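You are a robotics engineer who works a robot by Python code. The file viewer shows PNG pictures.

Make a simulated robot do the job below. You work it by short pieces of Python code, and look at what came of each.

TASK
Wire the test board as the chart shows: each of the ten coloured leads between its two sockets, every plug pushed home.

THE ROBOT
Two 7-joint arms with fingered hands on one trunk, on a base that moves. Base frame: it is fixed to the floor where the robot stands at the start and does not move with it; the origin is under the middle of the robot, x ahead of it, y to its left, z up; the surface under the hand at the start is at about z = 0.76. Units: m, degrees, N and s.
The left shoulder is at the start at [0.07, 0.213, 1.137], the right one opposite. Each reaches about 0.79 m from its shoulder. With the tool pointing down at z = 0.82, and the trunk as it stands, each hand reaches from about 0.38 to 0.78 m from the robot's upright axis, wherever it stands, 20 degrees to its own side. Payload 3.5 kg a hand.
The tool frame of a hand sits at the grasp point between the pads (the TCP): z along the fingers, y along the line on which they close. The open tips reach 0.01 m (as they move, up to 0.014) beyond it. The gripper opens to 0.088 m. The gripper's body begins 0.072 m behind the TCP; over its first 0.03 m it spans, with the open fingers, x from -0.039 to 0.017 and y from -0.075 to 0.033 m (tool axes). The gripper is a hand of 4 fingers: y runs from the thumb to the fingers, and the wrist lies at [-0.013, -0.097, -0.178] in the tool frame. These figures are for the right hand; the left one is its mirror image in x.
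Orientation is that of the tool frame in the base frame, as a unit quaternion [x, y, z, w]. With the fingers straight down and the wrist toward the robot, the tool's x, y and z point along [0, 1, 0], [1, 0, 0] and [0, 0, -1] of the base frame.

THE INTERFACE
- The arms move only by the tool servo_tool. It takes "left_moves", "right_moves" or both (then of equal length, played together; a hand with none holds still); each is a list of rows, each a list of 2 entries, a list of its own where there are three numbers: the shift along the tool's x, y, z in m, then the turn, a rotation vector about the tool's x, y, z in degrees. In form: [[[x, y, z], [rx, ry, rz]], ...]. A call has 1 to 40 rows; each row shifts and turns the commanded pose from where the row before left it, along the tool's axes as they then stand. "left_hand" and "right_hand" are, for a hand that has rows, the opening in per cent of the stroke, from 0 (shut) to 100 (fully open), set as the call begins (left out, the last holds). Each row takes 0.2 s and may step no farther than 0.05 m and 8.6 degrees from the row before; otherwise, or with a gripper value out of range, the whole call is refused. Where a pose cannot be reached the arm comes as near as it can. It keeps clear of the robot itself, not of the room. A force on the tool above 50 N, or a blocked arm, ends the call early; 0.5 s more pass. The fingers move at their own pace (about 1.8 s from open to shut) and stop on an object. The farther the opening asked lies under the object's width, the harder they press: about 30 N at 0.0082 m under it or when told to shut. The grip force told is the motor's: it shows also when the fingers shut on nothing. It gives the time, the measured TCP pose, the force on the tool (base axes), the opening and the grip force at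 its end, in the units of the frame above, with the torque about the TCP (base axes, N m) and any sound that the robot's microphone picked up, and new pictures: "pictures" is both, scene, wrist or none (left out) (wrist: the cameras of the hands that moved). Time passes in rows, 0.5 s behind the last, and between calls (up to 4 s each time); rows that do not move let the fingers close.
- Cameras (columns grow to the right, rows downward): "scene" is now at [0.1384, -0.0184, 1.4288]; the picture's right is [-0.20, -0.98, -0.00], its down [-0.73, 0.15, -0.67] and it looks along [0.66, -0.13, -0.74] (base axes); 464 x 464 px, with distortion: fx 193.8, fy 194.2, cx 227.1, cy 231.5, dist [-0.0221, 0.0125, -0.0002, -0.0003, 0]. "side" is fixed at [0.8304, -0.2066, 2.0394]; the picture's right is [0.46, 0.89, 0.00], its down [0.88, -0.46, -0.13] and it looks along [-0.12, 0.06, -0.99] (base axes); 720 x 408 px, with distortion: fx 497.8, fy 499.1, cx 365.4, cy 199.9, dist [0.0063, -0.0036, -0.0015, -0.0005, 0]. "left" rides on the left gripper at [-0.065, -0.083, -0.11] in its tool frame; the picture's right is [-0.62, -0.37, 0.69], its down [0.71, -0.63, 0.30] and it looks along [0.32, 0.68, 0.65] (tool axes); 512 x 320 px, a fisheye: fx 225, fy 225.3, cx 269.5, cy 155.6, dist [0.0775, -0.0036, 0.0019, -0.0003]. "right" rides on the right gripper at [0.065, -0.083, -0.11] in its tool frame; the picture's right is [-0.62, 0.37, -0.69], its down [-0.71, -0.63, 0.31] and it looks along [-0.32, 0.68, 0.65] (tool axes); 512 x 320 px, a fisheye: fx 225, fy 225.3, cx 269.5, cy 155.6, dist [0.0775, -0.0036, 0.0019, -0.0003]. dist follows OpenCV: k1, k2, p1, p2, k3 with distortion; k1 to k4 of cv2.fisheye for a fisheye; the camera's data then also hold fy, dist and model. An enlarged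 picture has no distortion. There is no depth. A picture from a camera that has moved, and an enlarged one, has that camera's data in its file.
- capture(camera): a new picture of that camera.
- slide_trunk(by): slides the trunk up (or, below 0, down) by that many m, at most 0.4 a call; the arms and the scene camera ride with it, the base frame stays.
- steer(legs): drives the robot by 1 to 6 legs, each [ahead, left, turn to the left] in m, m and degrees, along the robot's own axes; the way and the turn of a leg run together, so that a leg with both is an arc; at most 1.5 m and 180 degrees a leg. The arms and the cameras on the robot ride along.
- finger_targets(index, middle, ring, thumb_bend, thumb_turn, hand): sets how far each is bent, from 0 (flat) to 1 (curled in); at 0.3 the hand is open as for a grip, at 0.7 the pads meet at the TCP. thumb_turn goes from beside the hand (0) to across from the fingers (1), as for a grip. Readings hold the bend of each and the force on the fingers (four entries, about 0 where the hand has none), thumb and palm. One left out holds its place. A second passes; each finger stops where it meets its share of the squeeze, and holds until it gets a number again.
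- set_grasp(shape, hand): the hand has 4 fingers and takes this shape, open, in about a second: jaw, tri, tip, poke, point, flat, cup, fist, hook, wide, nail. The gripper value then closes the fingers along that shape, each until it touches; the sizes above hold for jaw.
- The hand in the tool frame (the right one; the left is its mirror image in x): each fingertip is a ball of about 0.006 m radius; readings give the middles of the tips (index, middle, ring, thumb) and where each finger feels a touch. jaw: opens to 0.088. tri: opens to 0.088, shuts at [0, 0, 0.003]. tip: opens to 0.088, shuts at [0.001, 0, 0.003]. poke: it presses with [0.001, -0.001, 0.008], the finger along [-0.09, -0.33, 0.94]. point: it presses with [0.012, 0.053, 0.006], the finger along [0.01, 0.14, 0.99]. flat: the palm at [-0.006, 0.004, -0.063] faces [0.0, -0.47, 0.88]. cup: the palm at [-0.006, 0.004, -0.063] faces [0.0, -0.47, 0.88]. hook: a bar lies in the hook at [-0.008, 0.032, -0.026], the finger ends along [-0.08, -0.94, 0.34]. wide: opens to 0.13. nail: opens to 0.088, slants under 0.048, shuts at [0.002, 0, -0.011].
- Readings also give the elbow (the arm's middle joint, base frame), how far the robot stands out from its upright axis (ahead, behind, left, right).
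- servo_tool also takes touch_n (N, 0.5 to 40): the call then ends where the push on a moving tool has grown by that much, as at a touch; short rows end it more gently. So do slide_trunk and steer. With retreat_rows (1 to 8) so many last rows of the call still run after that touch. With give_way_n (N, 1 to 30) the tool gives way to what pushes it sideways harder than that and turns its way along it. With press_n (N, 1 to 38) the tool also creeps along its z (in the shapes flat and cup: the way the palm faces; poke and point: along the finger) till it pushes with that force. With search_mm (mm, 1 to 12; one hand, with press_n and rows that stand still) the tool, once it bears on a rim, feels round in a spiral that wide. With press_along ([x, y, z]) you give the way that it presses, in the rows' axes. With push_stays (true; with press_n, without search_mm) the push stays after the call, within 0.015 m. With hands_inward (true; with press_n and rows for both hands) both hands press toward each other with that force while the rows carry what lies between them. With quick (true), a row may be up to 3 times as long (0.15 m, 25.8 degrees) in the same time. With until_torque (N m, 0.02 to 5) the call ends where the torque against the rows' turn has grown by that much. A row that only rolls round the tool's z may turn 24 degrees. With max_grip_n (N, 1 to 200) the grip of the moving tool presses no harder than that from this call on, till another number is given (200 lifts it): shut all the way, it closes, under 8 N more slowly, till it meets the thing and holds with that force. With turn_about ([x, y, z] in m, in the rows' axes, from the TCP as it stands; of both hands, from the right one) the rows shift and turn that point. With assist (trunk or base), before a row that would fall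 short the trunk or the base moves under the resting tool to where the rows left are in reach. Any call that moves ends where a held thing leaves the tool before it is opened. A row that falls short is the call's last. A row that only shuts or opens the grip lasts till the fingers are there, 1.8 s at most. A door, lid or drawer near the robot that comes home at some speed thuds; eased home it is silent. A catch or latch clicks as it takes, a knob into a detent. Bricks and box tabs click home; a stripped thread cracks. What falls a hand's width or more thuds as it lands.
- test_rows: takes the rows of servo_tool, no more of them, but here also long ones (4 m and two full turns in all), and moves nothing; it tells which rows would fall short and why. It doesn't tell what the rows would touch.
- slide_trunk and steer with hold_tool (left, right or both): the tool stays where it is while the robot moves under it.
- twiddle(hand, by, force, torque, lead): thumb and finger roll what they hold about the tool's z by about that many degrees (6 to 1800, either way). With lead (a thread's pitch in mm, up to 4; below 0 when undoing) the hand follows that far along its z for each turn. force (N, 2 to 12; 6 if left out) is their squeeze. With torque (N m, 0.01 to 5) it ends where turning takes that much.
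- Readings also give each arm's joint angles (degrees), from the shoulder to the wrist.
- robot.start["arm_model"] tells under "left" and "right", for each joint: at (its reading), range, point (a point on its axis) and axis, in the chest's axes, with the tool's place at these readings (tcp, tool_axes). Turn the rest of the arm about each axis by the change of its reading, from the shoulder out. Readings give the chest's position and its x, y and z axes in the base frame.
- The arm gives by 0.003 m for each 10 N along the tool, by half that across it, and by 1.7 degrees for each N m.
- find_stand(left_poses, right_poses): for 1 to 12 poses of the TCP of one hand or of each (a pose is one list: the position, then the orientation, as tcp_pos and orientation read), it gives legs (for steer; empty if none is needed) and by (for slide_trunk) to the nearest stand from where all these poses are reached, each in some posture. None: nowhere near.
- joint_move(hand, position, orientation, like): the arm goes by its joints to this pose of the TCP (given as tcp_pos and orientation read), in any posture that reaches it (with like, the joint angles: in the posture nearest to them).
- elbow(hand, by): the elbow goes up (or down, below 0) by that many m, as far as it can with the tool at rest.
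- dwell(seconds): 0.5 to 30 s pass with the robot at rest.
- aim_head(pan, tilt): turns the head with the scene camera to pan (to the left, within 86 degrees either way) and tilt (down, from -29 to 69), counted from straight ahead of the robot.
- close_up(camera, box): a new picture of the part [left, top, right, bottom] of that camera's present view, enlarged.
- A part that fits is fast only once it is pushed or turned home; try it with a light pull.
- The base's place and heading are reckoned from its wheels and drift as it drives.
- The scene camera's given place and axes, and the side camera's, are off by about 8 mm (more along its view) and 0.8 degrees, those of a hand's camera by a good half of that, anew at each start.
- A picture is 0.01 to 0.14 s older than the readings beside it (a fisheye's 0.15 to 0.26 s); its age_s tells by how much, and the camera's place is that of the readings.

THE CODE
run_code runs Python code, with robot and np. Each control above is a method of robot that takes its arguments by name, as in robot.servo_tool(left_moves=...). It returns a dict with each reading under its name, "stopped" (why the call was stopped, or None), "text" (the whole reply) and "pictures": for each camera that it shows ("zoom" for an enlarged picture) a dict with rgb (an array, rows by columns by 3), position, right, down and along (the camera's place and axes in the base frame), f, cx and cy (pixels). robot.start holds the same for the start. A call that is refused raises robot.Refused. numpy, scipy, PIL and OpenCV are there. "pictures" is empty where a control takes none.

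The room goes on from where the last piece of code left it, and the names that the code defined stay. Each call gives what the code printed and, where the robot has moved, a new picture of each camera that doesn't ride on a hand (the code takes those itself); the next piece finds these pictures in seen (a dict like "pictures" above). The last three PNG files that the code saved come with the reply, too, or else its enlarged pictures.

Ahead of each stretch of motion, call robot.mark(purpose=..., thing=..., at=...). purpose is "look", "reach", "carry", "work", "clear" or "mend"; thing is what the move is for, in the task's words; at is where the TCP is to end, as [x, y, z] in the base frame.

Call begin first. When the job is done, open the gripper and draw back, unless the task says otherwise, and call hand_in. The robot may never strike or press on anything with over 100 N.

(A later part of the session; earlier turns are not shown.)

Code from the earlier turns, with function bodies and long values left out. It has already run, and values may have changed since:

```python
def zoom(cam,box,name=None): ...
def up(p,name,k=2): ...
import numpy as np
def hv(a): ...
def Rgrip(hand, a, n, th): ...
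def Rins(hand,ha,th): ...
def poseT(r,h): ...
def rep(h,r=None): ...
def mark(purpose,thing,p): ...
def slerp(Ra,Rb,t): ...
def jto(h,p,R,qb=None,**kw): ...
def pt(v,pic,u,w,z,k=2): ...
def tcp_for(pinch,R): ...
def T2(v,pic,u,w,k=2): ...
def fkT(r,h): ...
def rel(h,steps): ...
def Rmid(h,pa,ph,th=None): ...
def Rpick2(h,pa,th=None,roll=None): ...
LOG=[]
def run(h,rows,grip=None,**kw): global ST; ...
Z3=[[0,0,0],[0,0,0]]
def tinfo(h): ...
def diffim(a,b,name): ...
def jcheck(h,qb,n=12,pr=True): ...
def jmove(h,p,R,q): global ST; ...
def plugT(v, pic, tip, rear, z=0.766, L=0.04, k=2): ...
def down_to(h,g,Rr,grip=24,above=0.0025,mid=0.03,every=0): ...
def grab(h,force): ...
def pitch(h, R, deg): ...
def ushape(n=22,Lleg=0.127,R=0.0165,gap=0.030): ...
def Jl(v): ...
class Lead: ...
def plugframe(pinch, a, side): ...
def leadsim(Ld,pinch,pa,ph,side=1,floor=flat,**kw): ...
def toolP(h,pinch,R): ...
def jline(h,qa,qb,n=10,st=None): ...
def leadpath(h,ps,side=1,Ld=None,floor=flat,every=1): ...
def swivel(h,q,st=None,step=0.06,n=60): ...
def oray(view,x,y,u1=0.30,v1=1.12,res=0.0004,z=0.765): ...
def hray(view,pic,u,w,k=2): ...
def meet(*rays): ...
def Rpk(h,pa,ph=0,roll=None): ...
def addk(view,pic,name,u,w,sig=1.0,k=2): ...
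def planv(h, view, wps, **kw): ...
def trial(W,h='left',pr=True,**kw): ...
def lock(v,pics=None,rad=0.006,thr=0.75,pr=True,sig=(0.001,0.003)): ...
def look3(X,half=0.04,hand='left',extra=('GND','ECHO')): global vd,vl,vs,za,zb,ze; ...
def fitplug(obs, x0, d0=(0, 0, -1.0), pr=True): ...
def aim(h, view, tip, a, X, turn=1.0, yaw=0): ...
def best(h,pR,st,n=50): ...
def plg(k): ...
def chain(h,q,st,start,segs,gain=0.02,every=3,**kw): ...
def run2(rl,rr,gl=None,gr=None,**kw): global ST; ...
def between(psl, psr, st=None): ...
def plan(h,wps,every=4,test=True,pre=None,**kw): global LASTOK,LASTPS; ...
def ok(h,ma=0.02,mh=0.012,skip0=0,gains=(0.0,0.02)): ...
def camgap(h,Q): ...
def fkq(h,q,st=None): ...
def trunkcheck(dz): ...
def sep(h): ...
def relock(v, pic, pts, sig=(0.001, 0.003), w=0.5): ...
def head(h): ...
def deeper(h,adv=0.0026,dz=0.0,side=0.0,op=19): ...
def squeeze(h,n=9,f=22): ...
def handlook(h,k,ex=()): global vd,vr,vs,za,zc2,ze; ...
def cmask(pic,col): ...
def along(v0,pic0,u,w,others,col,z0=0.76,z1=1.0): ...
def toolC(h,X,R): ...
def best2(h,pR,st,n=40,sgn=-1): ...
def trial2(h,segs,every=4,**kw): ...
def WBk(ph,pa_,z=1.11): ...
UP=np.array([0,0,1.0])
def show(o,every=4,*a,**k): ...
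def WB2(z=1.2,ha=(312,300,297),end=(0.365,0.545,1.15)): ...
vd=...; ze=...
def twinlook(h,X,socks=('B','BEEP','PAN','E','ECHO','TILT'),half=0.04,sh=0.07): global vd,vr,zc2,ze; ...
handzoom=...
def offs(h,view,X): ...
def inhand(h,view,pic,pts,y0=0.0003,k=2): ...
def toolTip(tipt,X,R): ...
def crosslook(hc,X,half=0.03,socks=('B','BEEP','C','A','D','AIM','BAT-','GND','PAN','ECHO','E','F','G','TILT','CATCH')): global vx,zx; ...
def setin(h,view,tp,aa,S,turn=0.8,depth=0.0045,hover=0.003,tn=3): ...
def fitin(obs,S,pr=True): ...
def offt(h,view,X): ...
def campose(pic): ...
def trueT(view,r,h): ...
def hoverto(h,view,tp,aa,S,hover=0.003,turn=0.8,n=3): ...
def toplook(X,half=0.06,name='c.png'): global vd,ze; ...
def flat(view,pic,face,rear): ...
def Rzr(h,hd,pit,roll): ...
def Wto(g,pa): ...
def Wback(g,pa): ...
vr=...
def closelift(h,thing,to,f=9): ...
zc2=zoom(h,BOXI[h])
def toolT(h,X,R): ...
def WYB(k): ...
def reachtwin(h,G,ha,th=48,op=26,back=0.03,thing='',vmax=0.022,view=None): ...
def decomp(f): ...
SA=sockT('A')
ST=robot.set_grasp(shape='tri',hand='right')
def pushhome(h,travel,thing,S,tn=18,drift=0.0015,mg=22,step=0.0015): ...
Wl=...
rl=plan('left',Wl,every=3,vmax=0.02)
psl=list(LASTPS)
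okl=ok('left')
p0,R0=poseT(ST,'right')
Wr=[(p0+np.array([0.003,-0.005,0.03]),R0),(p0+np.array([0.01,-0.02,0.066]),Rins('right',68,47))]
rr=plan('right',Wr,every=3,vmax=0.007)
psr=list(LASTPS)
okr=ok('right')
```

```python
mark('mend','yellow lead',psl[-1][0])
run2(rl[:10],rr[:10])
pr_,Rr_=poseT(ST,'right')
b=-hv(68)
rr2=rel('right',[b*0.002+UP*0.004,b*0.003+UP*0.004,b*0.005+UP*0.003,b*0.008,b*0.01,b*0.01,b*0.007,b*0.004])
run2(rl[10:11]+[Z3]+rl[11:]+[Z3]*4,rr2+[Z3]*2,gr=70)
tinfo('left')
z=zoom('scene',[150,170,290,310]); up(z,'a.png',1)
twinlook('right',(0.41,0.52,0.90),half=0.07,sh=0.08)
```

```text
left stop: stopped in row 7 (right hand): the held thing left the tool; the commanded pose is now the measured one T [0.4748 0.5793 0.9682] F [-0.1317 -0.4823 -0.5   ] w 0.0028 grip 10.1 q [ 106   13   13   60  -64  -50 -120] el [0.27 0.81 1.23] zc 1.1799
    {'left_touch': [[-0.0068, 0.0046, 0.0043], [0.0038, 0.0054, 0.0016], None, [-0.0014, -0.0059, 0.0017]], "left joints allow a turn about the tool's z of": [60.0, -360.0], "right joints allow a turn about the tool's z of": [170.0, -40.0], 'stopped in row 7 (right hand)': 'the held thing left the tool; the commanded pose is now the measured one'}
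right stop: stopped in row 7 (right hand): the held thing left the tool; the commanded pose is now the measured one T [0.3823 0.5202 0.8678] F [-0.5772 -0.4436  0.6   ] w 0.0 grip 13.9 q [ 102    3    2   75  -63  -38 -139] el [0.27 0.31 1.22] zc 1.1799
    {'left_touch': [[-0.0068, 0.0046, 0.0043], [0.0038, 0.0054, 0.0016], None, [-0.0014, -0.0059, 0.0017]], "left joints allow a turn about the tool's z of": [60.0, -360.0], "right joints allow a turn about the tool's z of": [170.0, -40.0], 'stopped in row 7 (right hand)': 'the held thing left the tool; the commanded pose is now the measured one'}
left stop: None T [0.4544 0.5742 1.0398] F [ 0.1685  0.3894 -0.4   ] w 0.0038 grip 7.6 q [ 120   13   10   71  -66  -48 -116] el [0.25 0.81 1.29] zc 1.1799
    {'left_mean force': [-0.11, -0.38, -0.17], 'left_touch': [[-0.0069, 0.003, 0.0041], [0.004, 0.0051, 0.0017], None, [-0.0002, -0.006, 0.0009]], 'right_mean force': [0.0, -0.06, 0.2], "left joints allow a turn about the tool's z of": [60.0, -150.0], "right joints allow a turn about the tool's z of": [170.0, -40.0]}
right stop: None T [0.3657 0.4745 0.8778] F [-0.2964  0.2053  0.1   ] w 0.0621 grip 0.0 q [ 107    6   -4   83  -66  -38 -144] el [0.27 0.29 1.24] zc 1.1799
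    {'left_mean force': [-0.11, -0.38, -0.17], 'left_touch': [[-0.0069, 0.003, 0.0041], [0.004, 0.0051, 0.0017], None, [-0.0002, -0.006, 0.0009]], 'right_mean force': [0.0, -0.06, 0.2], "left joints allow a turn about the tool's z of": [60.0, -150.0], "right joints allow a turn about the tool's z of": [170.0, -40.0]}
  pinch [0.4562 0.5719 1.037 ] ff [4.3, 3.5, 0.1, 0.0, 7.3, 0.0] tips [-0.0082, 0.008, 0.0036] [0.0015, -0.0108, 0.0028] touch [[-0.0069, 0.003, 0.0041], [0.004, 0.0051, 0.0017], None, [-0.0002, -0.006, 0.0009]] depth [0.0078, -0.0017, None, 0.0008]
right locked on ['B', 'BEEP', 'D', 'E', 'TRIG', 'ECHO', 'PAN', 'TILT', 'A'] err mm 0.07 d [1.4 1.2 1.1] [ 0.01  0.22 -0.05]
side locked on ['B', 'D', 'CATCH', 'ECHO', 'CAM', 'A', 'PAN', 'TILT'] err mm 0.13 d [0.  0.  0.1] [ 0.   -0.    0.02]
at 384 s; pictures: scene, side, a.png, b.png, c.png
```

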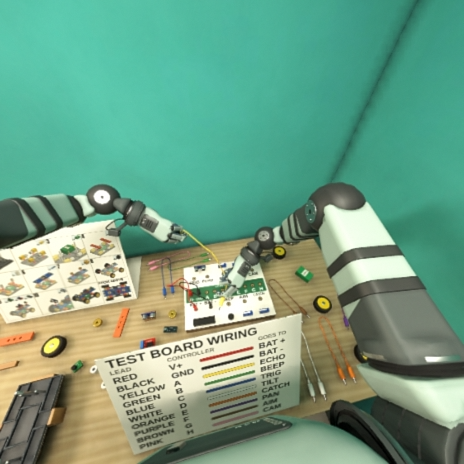

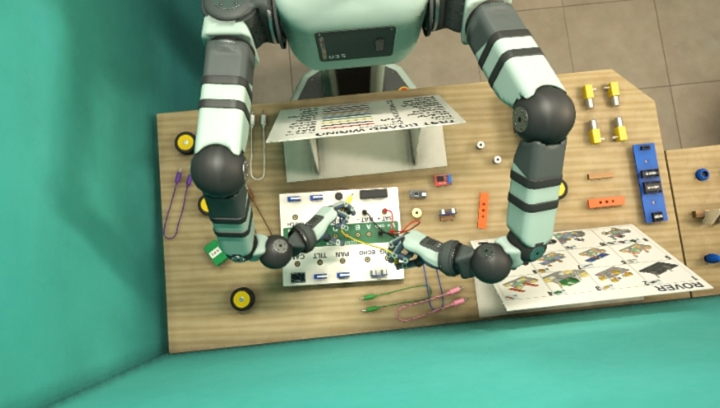

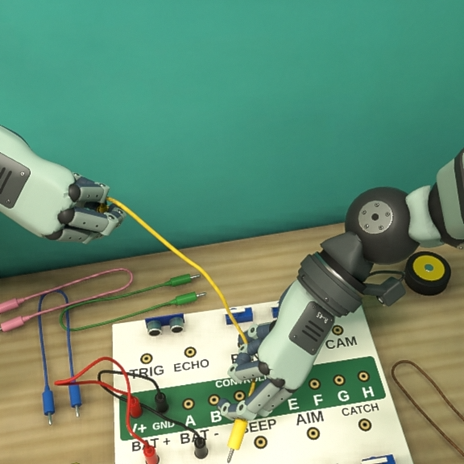

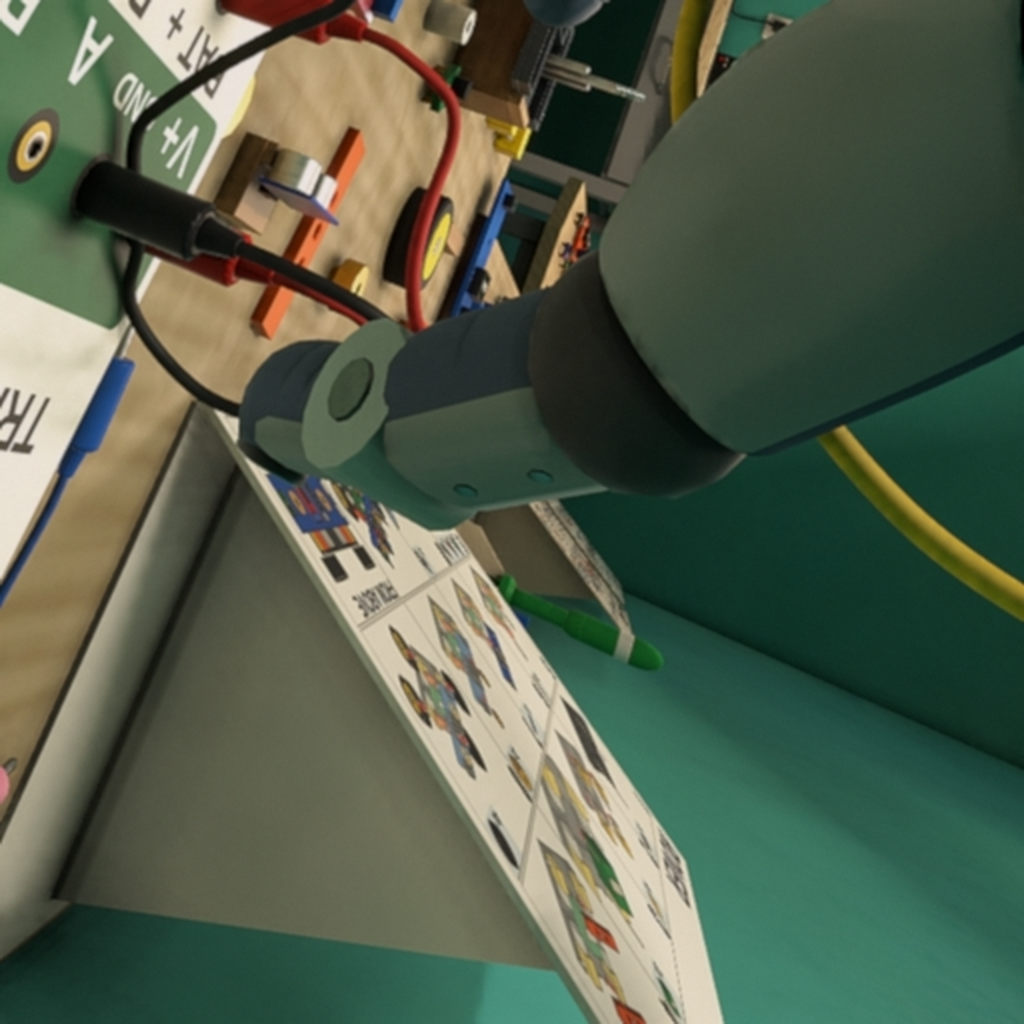

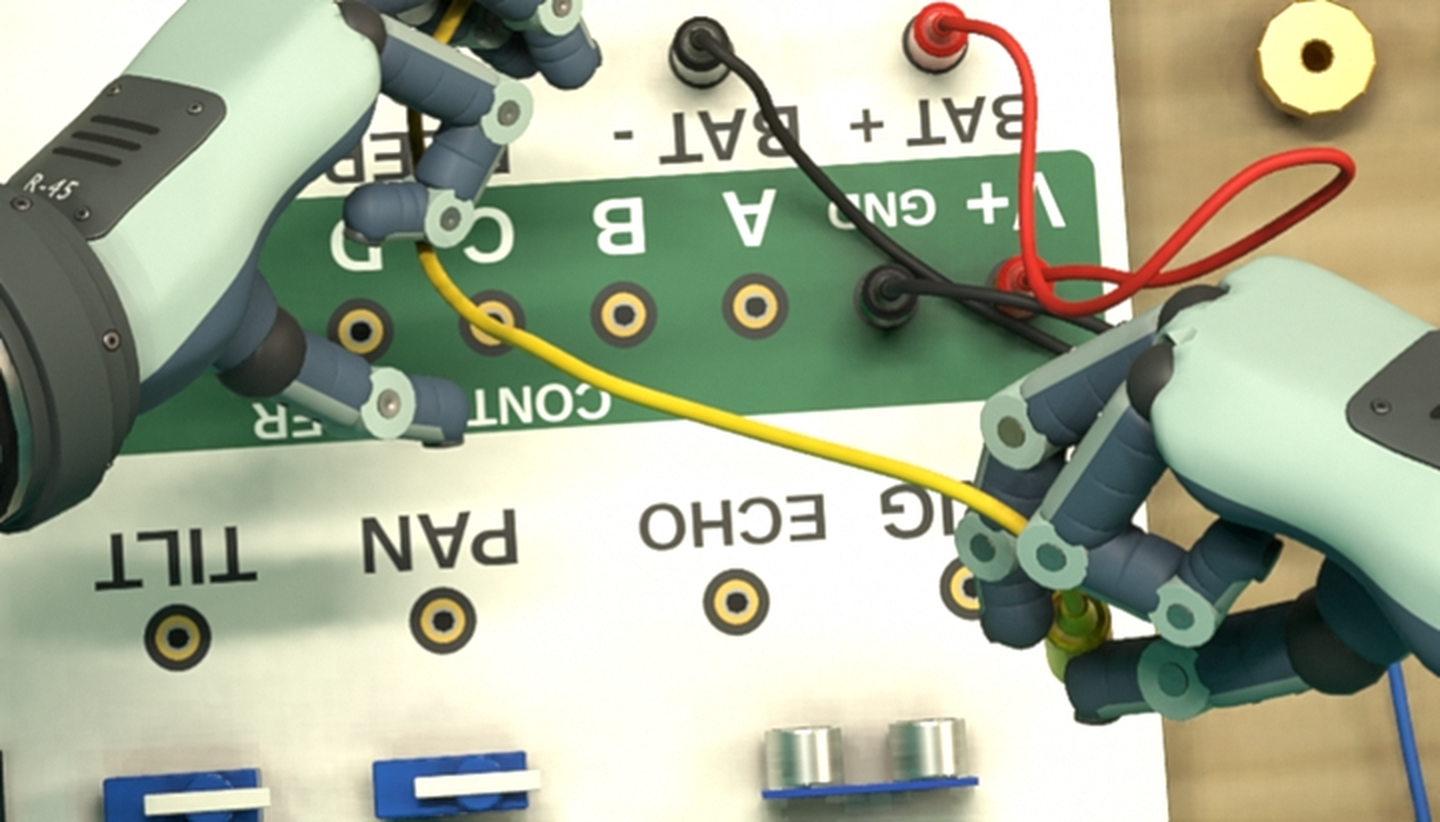

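```python
z=zoom('scene',[205,265,265,325]); up(z,'a.png',2)
z=zoom('side',[315,185,385,245]); up(z,'b.png',2)
z=zoom('scene',[155,210,205,260]); up(z,'c.png',2)
print(ST['right_fingertips'],ST['right_finger forces'],ST['right_bend'])
```

```text
[[0.0077, 0.0363, 0.0032], [-0.0072, 0.0355, 0.0038], [-0.0218, -0.0063, -0.0462], [0.0, -0.0367, 0.0032]] [0.3, 0.3, 0.0, 0.0, 0.0, 0.1] [0.42, 0.42, 0.95, 0.41, 0.99]
at 384 s; pictures: a.png, b.png, c.png
```

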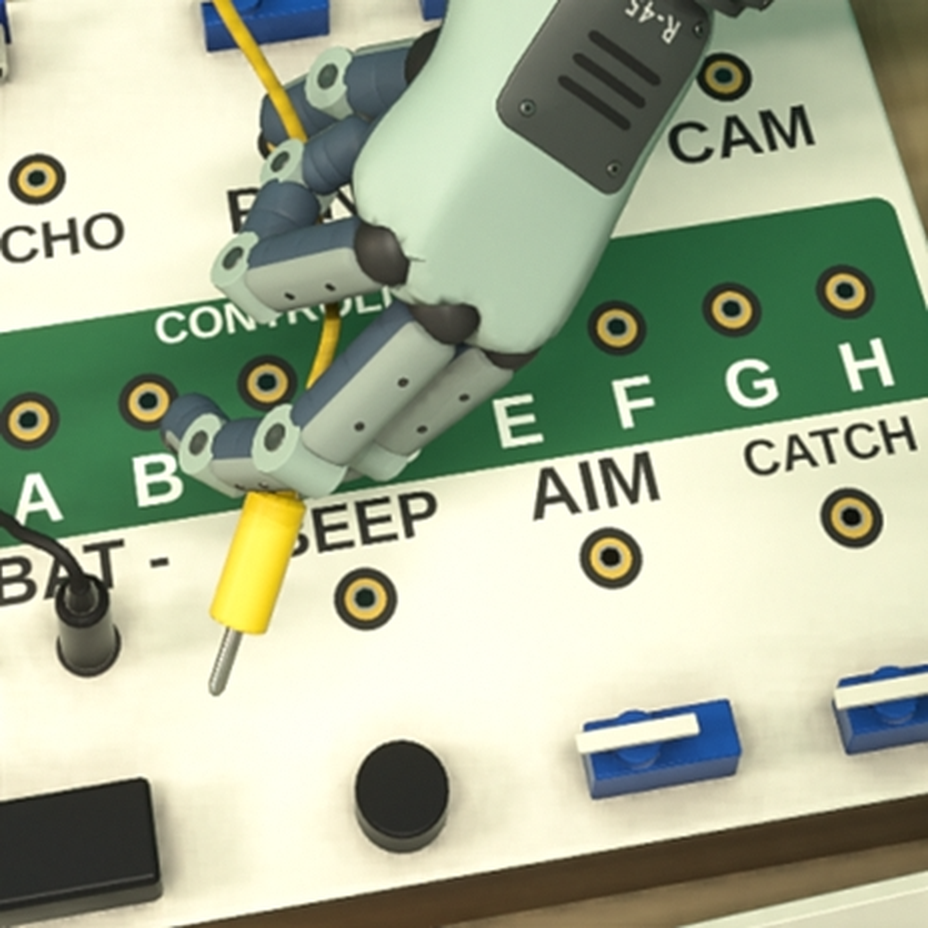

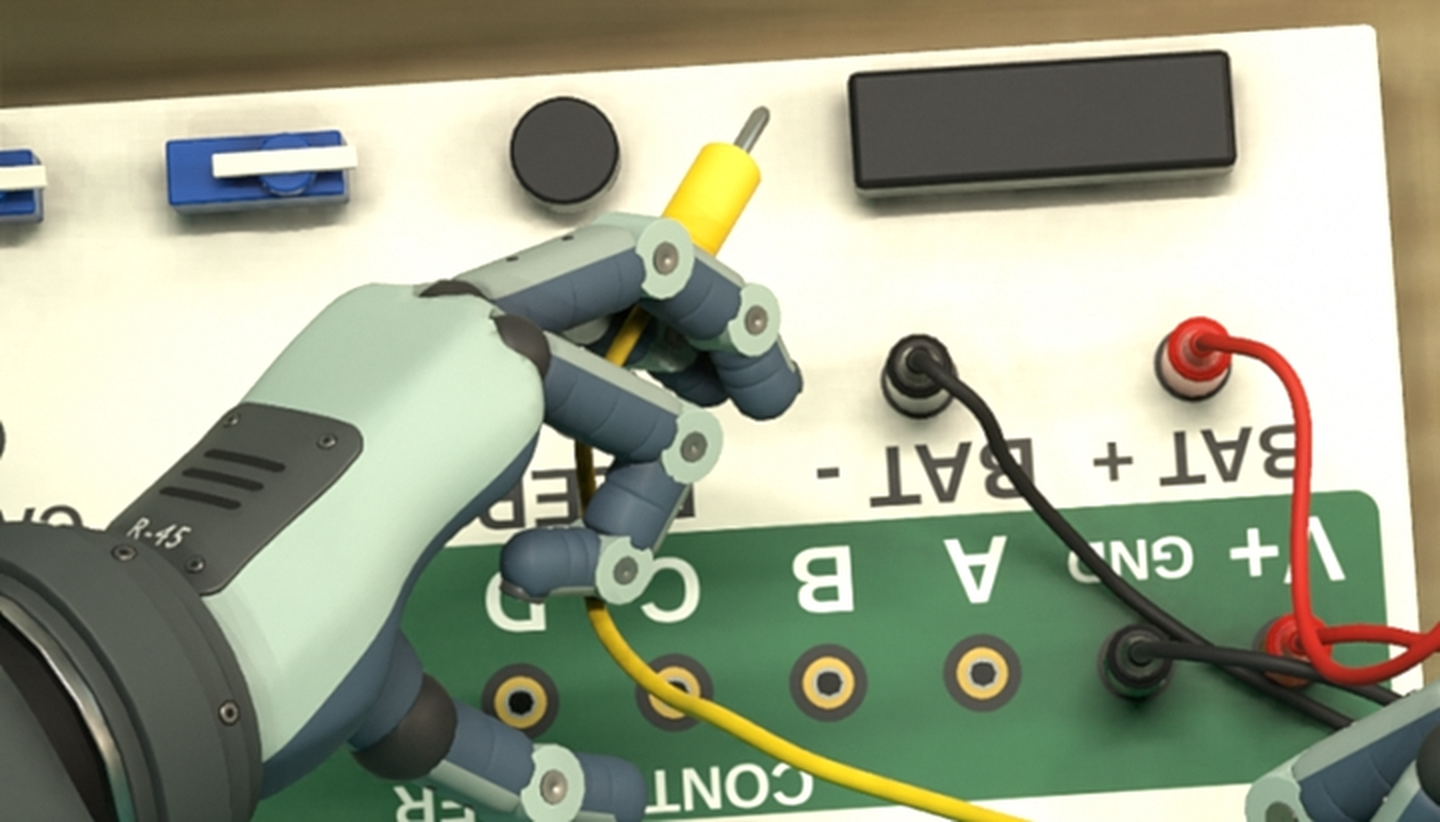

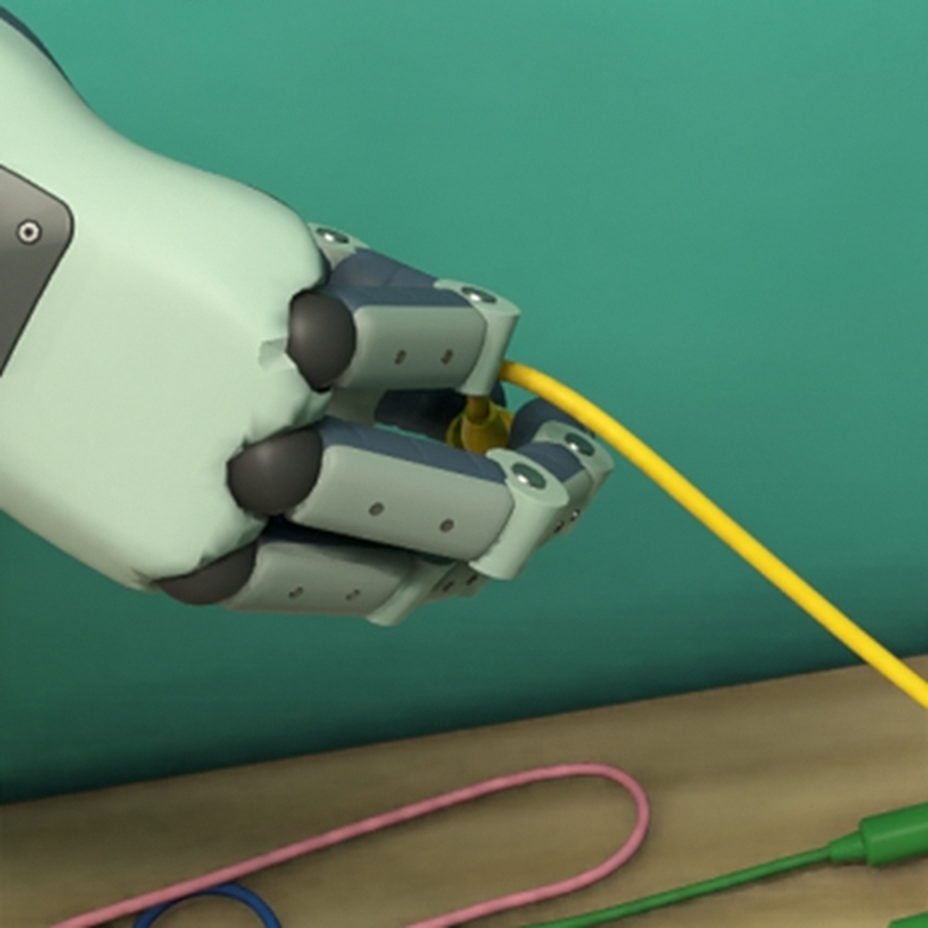

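```python
Wl=[toolT('left',np.array([0.44,0.562,1.122]),Rins('left',302,46))]
rl=plan('left',Wl,every=0,vmax=0.014); psl=list(LASTPS); okl=ok('left')
Wr=[(np.array([0.39,0.497,0.925]),Rins('right',68,47)),(np.array([0.398,0.503,0.947]),Rins('right',68,47))]
rr=plan('right',Wr,every=0,vmax=0.016); psr=list(LASTPS); okr=ok('right')
print(okl,okr,len(rl),len(rr))
if okl and okr and between(psl,psr)>0.03:
    mark('mend','yellow lead',psr[-1][0])
    run2([Z3]+rl,rr)
    if not ST['stopped']:
        ST=robot.finger_targets(middle=0.9,hand='right'); rep('right')
        print(ST['right_fingertips'],ST['right_finger forces'],ST['right_bend'])
    tinfo('left')
z=zoom('scene',[165,195,265,295]); up(z,'a.png',2)
z=zoom('side',[315,180,425,280]); up(z,'b.png',2)
```

```text
gain 0.0 arm 0.129 wallB @0 hand 0.103 rover @0 maxerr 0.000 end q [ 128   15   15   73  -67  -53 -107]
gain 0.02 arm 0.129 wallB @0 hand 0.103 rover @0 maxerr 0.000 end q [ 129   22   28   79  -43  -59 -121]
9 rows: every row is in reach
gain 0.0 arm 0.119 chart @0 hand 0.050 plugs @0 maxerr 0.000 end q [ 111    7    4   76  -67  -44 -132]
gain 0.02 arm 0.120 chart @0 hand 0.050 plugs @0 maxerr 0.000 end q [ 111   14   16   81  -49  -50 -143]
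8 rows: every row is in reach
True True 9 8
arms apart 0.119 @6
left stop: None T [0.4394 0.5625 1.1251] F [ 0.7245  0.0717 -0.9   ] w 0.0038 grip 7.3 q [ 130   14   14   74  -67  -52 -107] el [0.22 0.81 1.35] zc 1.1799
    {'left_touch': [[-0.0067, 0.0042, 0.0039], [0.0043, 0.0051, 0.0022], None, [0.0002, -0.0056, 0.002]], 'right_touch': [[0.0035, 0.0441, -0.0189], [-0.0013, 0.0483, -0.0176], None, None], "left joints allow a turn about the tool's z of": [60.0, -360.0], "right joints allow a turn about the tool's z of": [160.0, -50.0]}
right stop: None T [0.3946 0.5034 0.9467] F [-0.5598 -0.7594  0.1   ] w 0.0614 grip 0.0 q [ 113    6    2   79  -68  -42 -134] el [0.26 0.28 1.27] zc 1.1799
    {'left_touch': [[-0.0067, 0.0042, 0.0039], [0.0043, 0.0051, 0.0022], None, [0.0002, -0.0056, 0.002]], 'right_touch': [[0.0035, 0.0441, -0.0189], [-0.0013, 0.0483, -0.0176], None, None], "left joints allow a turn about the tool's z of": [60.0, -360.0], "right joints allow a turn about the tool's z of": [160.0, -50.0]}
right stop: None T [0.3951 0.5037 0.9469] F [ 0.244   0.7419 -0.2   ] w 0.0602 grip 0.7 q [ 113    6    2   79  -68  -43 -134] el [0.26 0.28 1.27] zc 1.1799
    {'left_mean force': [0.03, -0.02, -0.16], 'left_touch': [[-0.0071, 0.0048, 0.0037], [0.0042, 0.0048, 0.0016], None, [-0.0003, -0.0061, 0.0013]], 'right_mean force': [0.0, 0.13, -0.04]}
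[[0.0068, 0.0378, 0.0046], [-0.0093, 0.0, -0.0098], [-0.0218, -0.0063, -0.0462], [0.0, -0.0367, 0.0032]] [0.2, 0.0, 0.1, 0.1, 0.0, 0.0] [0.41, 0.76, 0.95, 0.43, 0.99]
  pinch [0.4409 0.5602 1.122 ] ff [4.4, 3.6, 0.0, 0.0, 7.3, 0.1] tips [-0.0082, 0.008, 0.0036] [0.0015, -0.0108, 0.0028] touch [[-0.0071, 0.0048, 0.0037], [0.0042, 0.0048, 0.0016], None, [-0.0003, -0.0061, 0.0013]] depth [0.0077, -0.0019, None, 0.0011]
at 389 s; pictures: scene, side, a.png, b.png
```

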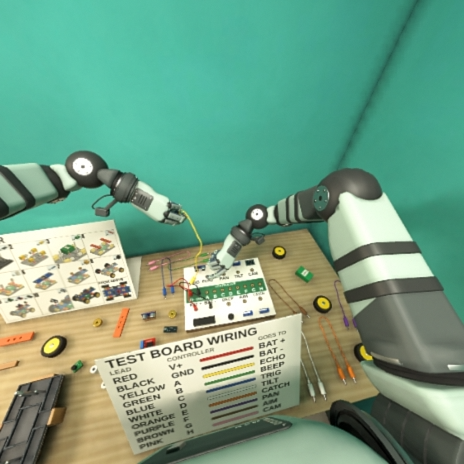

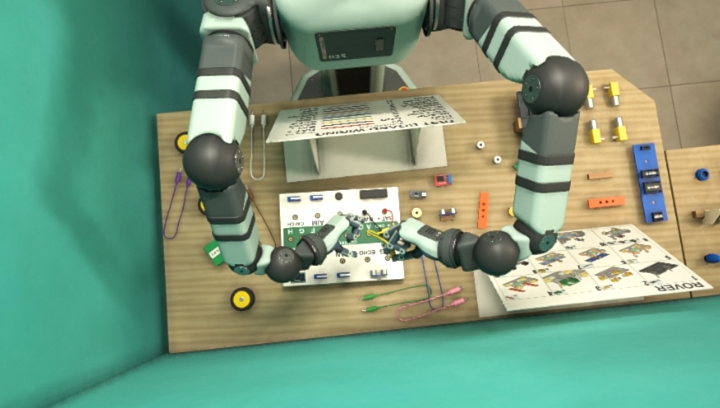

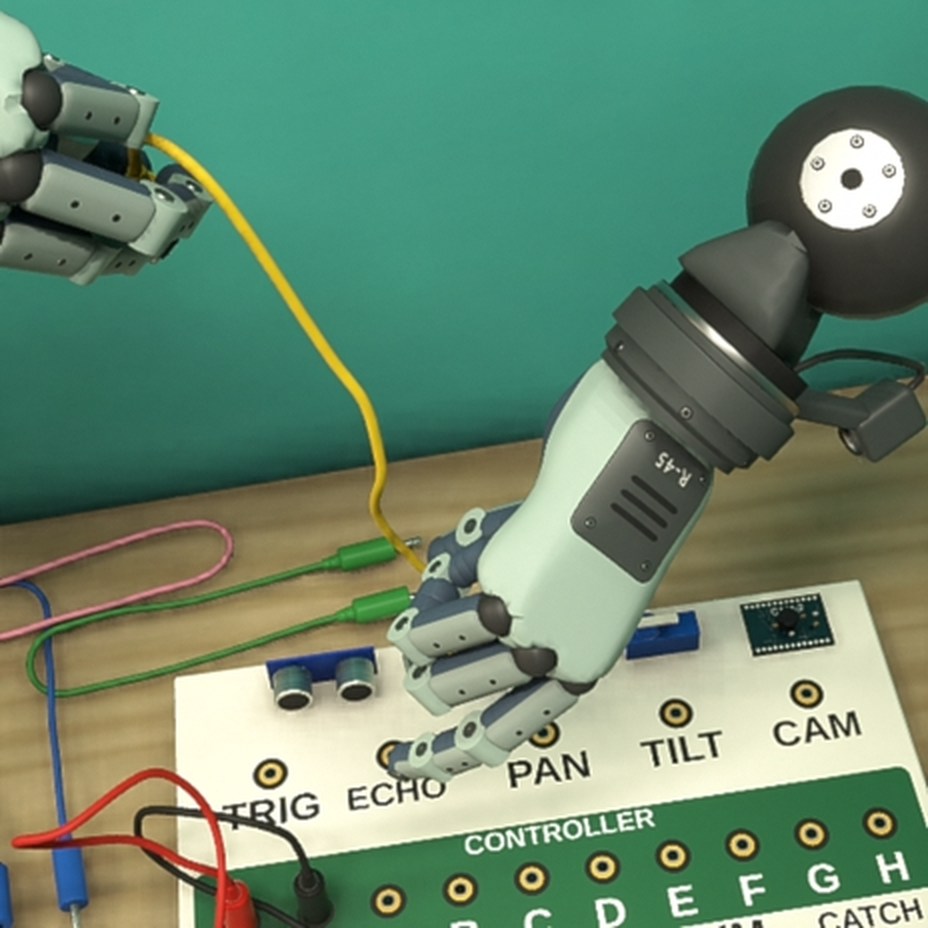

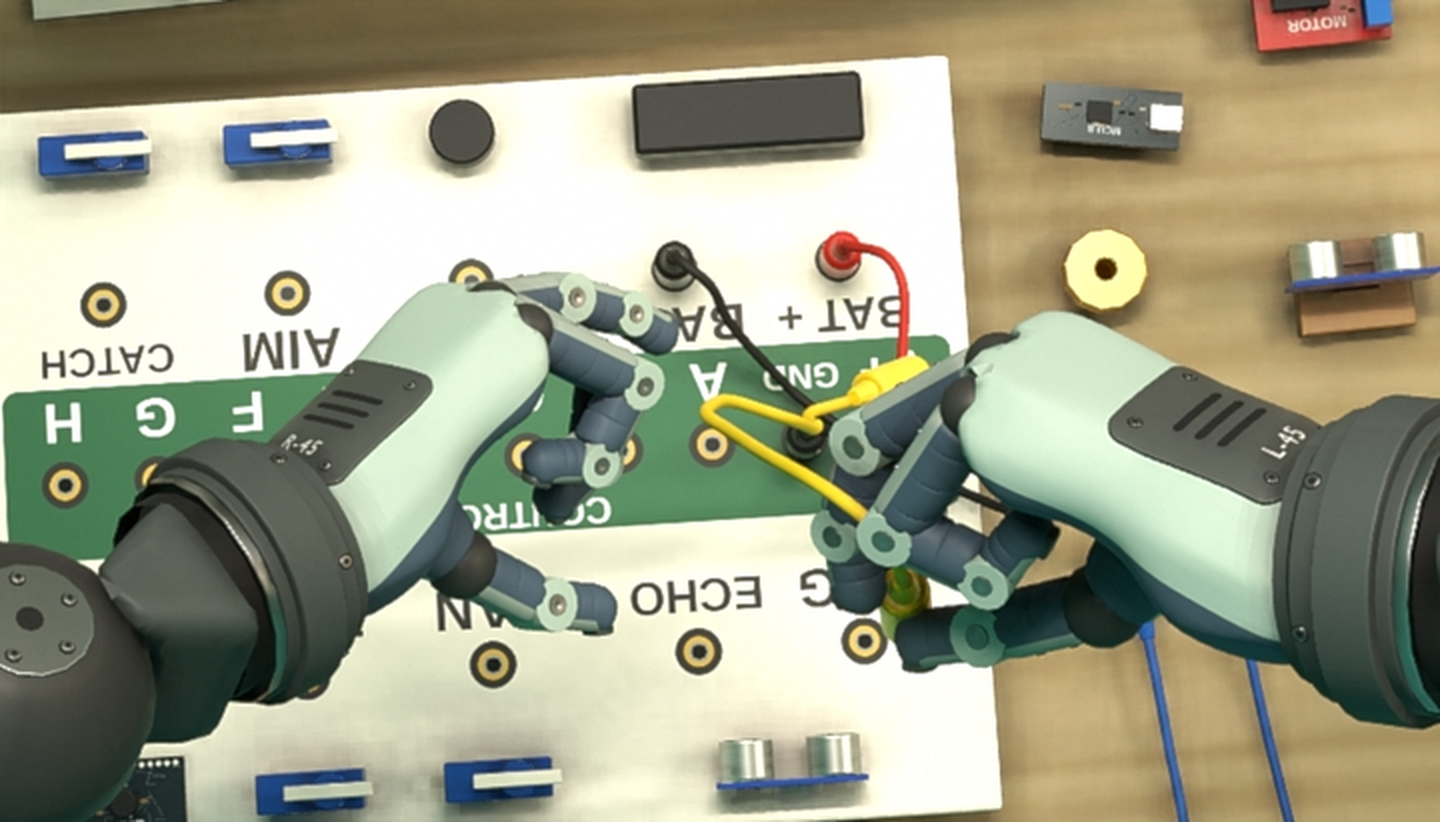

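```python
z=zoom('scene',[165,195,265,295]); up(z,'a.png',2)
twinlook('right',(0.41,0.535,0.89),half=0.06,sh=0.07)
```

```text
right locked on ['B', 'BEEP', 'PAN', 'D', 'E', 'ECHO', 'A'] err mm 0.05 d [1.6 1.3 1.2] [ 0.1   0.01 -0.02]
side locked on ['A', 'H', 'AIM', 'CATCH', 'TRIG', 'PAN', 'ECHO'] err mm 0.10 d [ 0. -0. -0.] [-0.   -0.    0.01]
at 391 s; pictures: a.png, b.png, c.png
```

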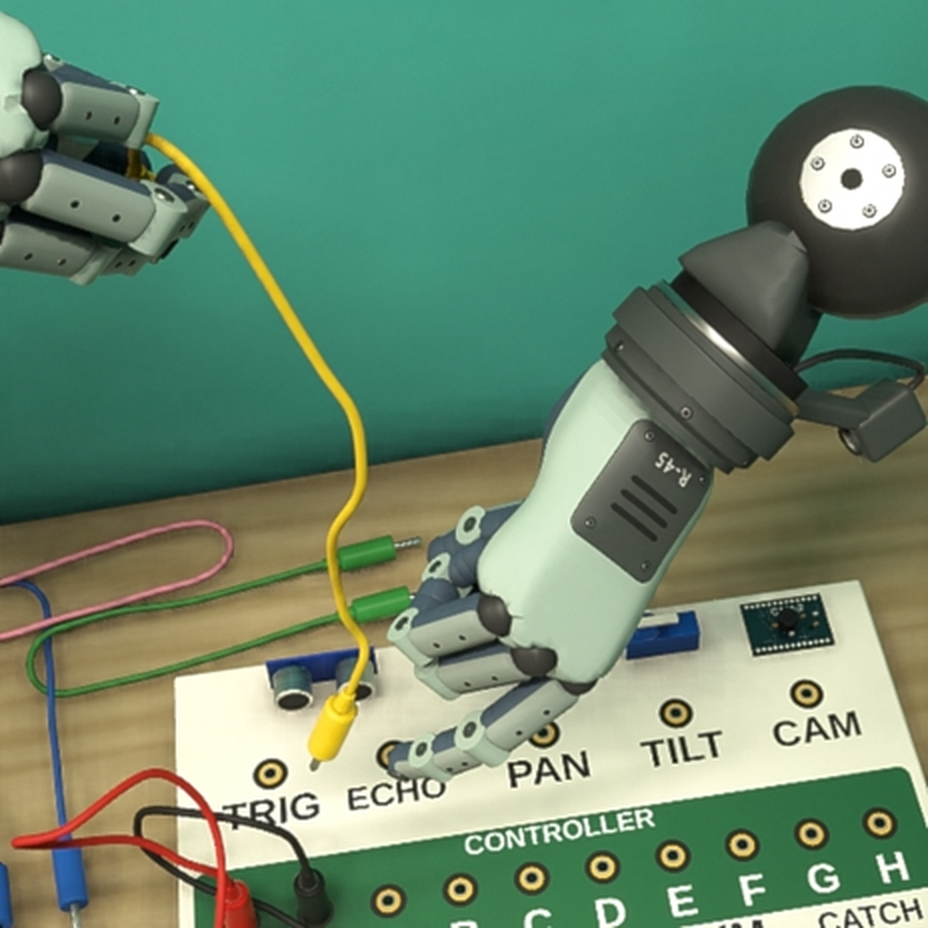

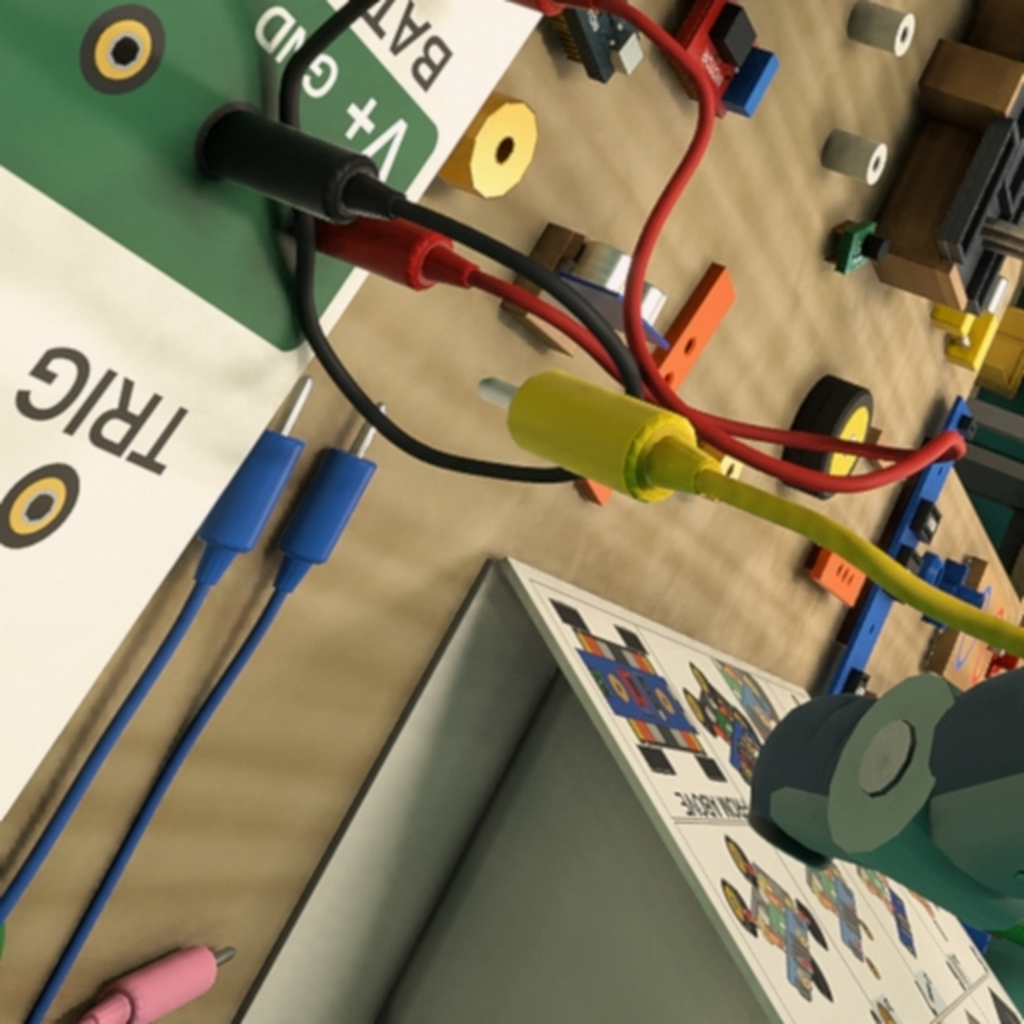

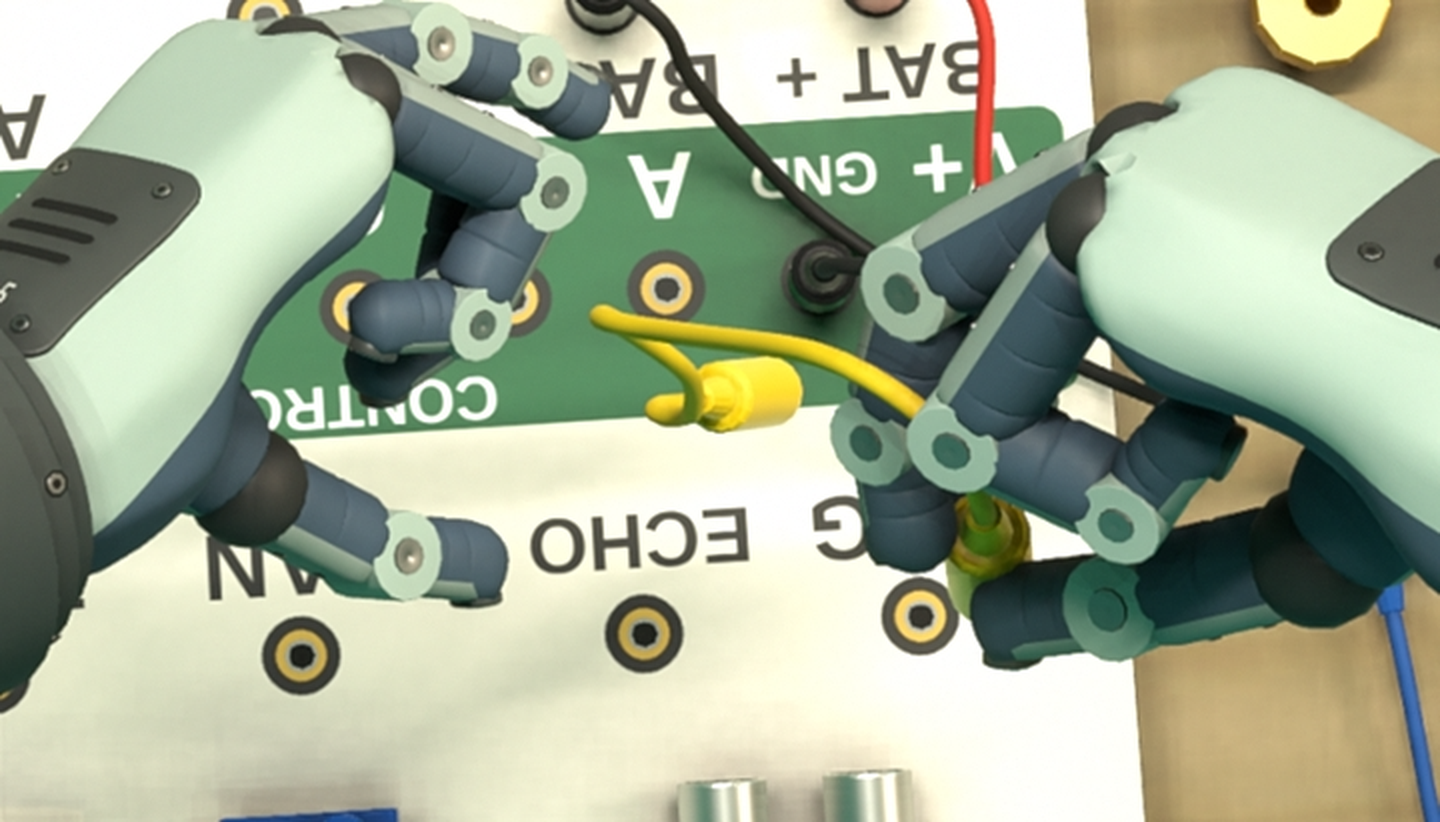

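```python
obs=[(vr,zc2,'tip',481,387),(vr,zc2,'face',542,411),(vr,zc2,'rear',660,455),(vr,zc2,'boot',708,478),(vd,ze,'rear',726,398),(vd,ze,'face',775,391),(vd,ze,'boot',703,403)]
tp,aa=fitplug(obs,np.array([0.415,0.55,0.87]))
for i,(h,o,rows,s) in enumerate(LOG):
    if s.get('heard') and 'snap' in str(s.get('heard')):
        for j in range(max(0,i-2),i+1):
            h,o,rows,s=LOG[j]
            R=poseT(o,h)[1]; d=R@np.sum([r[0] for r in rows],0)
            print(j,h,s[h+'_shape'],len(rows),'cmd',np.round(d*1000,1),'z %.4f->%.4f'%(poseT(o,h)[0][2],poseT(s,h)[0][2]),'th %.0f'%np.degrees(np.arccos(-R[2,2])),'ff',s[h+'_finger forces'],'F',s[h+'_contact_force'],s.get('heard'),s['stopped'],'tips',s[h+'_fingertips'][:2],s[h+'_fingertips'][3])
        print()
```

```text
plug tip [0.4054 0.5493 0.8655] dir [-0.044  0.37  -0.928] tilt 21.9 heading 97 max res mm 0.70
36 left tip 8 cmd [ 0.3 -0.8 -0. ] z 0.8257->0.8260 th 37 ff [7.8, 0.1, 0.0, 0.0, 7.4, 0.1] F [-0.5, 0.5, 0.1] None None tips [[-0.0006, 0.0095, 0.0044], [0.0068, -0.0021, -0.049]] [-0.0003, -0.0102, 0.0027]
37 left tip 11 cmd [ -2.7   3.8 -14.4] z 0.8260->0.8188 th 37 ff [17.4, 0.0, 0.0, 0.0, 17.2, 0.0] F [-0.4, 1.0, 2.5] None stopped in row 11 (left hand): the force on the tool changed by as much as was asked; the commanded pose now lies on the row's line, as far along as the tool got tips [[-0.001, 0.0083, 0.0038], [0.0068, -0.0021, -0.049]] [0.0004, -0.009, 0.0024]
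38 left tip 8 cmd [ -0.   0. -12.] z 0.8188->0.8136 th 43 ff [21.4, 0.0, 0.0, 0.0, 20.3, 0.0] F [-1.2, 2.2, 5.8] snap stopped in row 8 (left hand): the force on the tool changed by as much as was asked; the commanded pose now lies on the row's line, as far along as the tool got tips [[-0.0012, 0.0089, 0.0026], [0.0068, -0.0021, -0.049]] [0.0007, -0.0097, 0.002]

55 right tip 5 cmd [-1.  -2.  15.5] z 0.8219->0.8377 th 47 ff [0.1, 0.1, 0.0, 0.0, 0.0, 0.0] F [0.2, -0.5, -0.1] None None tips [[-0.0002, 0.0129, 0.0049], [-0.0067, -0.002, -0.0391]] [-0.0008, -0.0151, 0.0027]
56 right tip 3 cmd [-1.9 -1.8  0. ] z 0.8377->0.8363 th 47 ff [2.2, 0.0, 0.1, 0.0, 2.0, 0.1] F [-0.5, 0.6, -0.1] None None tips [[0.0012, 0.0059, 0.0037], [-0.0069, -0.0035, -0.0395]] [0.0003, -0.0091, 0.0024]
57 right tip 13 cmd [  0.    0.  -19.5] z 0.8363->0.8184 th 47 ff [2.0, 0.1, 0.1, 0.0, 2.9, 0.0] F [0.8, -0.1, 2.9] snap None tips [[0.0007, 0.0081, 0.0051], [-0.007, -0.0022, -0.0413]] [-0.0015, -0.0122, 0.0024]

97 left tri 5 cmd [0. 0. 0.] z 0.8222->0.8219 th 38 ff [6.5, 4.9, 0.0, 0.0, 9.8, 0.0] F [-1.7, 0.7, 0.5] None None tips [[-0.0069, 0.0082, 0.0044], [0.0074, 0.008, 0.0035]] [0.0002, -0.0112, 0.0017]
98 left tri 11 cmd [ -0.8  -1.4 -13.5] z 0.8219->0.8142 th 38 ff [15.5, 11.6, 0.0, 0.0, 22.3, 0.1] F [-2.6, 4.8, 11.3] None None tips [[-0.0037, 0.0069, 0.0032], [0.0104, 0.0075, 0.0038]] [0.0023, -0.0088, 0.0014]
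99 left tri 7 cmd [-1.5  1.5 -7.8] z 0.8142->0.8117 th 38 ff [14.1, 11.2, 0.0, 0.0, 21.0, 0.0] F [-2.2, 0.9, 4.1] snap stopped in row 7 (left hand): the force on the tool changed by as much as was asked; the commanded pose now lies on the row's line, as far along as the tool got tips [[-0.0046, 0.0083, 0.0036], [0.0104, 0.0087, 0.0032]] [0.0023, -0.0088, 0.0014]

100 right tip 5 cmd [ 0.7  0.5 -8.8] z 0.8372->0.8298 th 45 ff [7.5, 0.0, 0.0, 0.1, 7.3, 0.1] F [-0.6, 0.1, 0.9] None None tips [[0.0004, 0.0101, 0.003], [-0.0071, -0.0018, -0.0486]] [0.0005, -0.0099, 0.0012]
101 right tip 9 cmd [  0.   -1.  -10.5] z 0.8298->0.8195 th 47 ff [8.0, 0.1, 0.0, 0.0, 7.4, 0.1] F [0.1, -0.3, 3.7] None None tips [[0.0004, 0.0101, 0.003], [-0.0071, -0.0018, -0.0486]] [0.0001, -0.0101, 0.0015]
102 right tip 14 cmd [ -0.6  -1.4 -16.5] z 0.8195->0.8075 th 47 ff [21.1, 0.0, 0.0, 0.0, 19.2, 0.0] F [-3.1, 0.8, 15.0] snap None tips [[0.0004, 0.0101, 0.003], [-0.0071, -0.0018, -0.0486]] [-0.0039, -0.0079, 0.0022]
at 391 s; pictures: none, as the robot has not moved
```

```python
def Rrel(h,a,ha,th):
    n=hv(ha)-a*(hv(ha)@a); n/=np.linalg.norm(n)
    return Rgrip(h,a,n,th),n
G=tp-aa*0.030
for ha,th in [(72,46),(80,46),(65,46)]:
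    R,n=Rrel('right',aa,ha,th)
    W=[toolT('right',G-n*0.035+UP*0.025,slerp(poseT(ST,'right')[1],R,0.7)),toolT('right',G-n*0.022,R),toolT('right',G,R)]
    rows=planv('right',vr,W,every=0,vmax=0.014)
    print(ha,th,ok('right'))
```

```text
gain 0.0 arm 0.030 chart @8 hand 0.015 partsF @7 maxerr 0.000 end q [  75   15   40   43  -74  -66 -128]
gain 0.02 arm 0.054 chart @8 hand 0.015 partsF @7 maxerr 0.000 end q [  79   19   43   55  -54  -66 -146]
10 rows: every row is in reach
72 46 True
gain 0.0 arm 0.013 chart @8 hand 0.013 partsF @7 maxerr 0.000 end q [  70   13   56   37  -62  -86 -137]
gain 0.02 arm 0.031 chart @8 hand 0.013 partsF @7 maxerr 0.000 end q [  74   16   53   44  -52  -81 -148]
10 rows: every row is in reach
NOT RUN: margins too small or out of reach
80 46 False
gain 0.0 arm 0.056 chart @9 hand 0.027 partsF @8 maxerr 0.000 end q [  82   14   24   54  -75  -47 -130]
gain 0.02 arm 0.069 chart @8 hand 0.027 partsF @8 maxerr 0.000 end q [  83   21   37   64  -54  -55 -146]
10 rows: every row is in reach
65 46 True
at 391 s; pictures: scene, side
```

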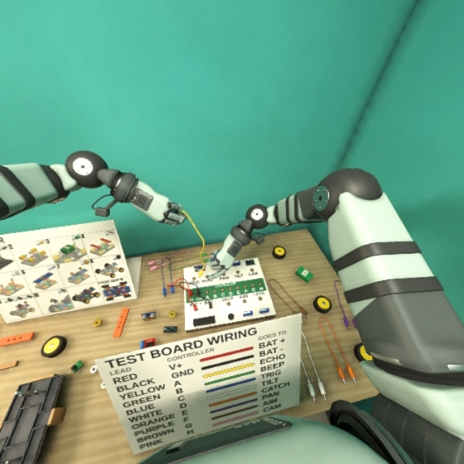

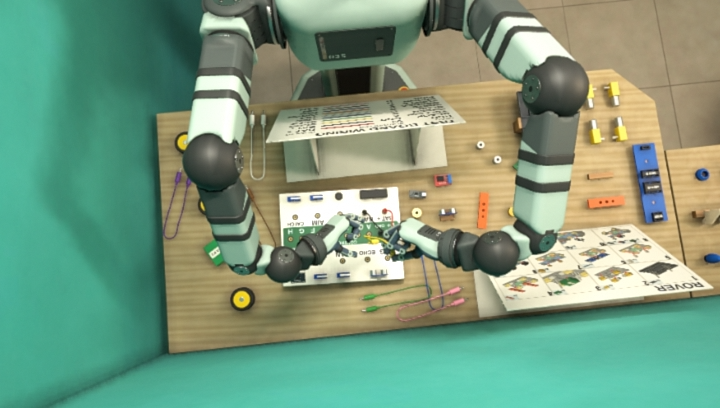

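```python
R,n=Rrel('right',aa,64,46)
W=[toolT('right',G-n*0.035+UP*0.025,slerp(poseT(ST,'right')[1],R,0.7)),toolT('right',G-n*0.022,R),toolT('right',G,R)]
rows=planv('right',vr,W,every=0,vmax=0.012)
if ok('right'):
    mark('mend','yellow lead, hanging plug',W[-1][0])
    run('right',[Z3]+rows+[Z3]*2,grip=28)
    print(ST['right_fingertips'])
    handzoom('right',G,0.05)
```

```text
gain 0.0 arm 0.059 chart @10 hand 0.029 partsF @9 maxerr 0.000 end q [  83   14   23   55  -75  -45 -130]
gain 0.02 arm 0.071 chart @10 hand 0.029 partsF @9 maxerr 0.000 end q [  84   21   36   65  -54  -53 -146]
11 rows: every row is in reach
right stop: None T [0.4055 0.5342 0.8924] F [0.4087 0.0543 0.8   ] w 0.0255 grip 0.1 q [  85   17   26   61  -68  -47 -136] el [0.26 0.25 1.13] zc 1.1822
    {'left_mean force': [0.07, 0.17, -0.29], 'left_touch': [[-0.0069, 0.0039, 0.0045], [0.0042, 0.005, 0.0015], None, [0.0004, -0.0066, 0.0021]], 'right_mean force': [0.07, -0.2, -0.11], "right joints allow a turn about the tool's z of": [360.0, -50.0]}
[[0.0069, 0.0172, 0.004], [-0.0074, 0.0187, 0.0023], [-0.0218, -0.0063, -0.0462], [-0.0011, -0.0196, 0.0022]]
right locked on ['PAN'] err mm 0.17 d [1.9 1.1 3. ] [ 0.08 -0.09 -0.02]
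side locked on ['B', 'E', 'G', 'H', 'BEEP', 'AIM', 'CATCH', 'TRIG', 'ECHO', 'PAN'] err mm 0.09 d [0.  0.  0.1] [ 0.   -0.01  0.02]
at 396 s; pictures: scene, side, b.png, c.png
```

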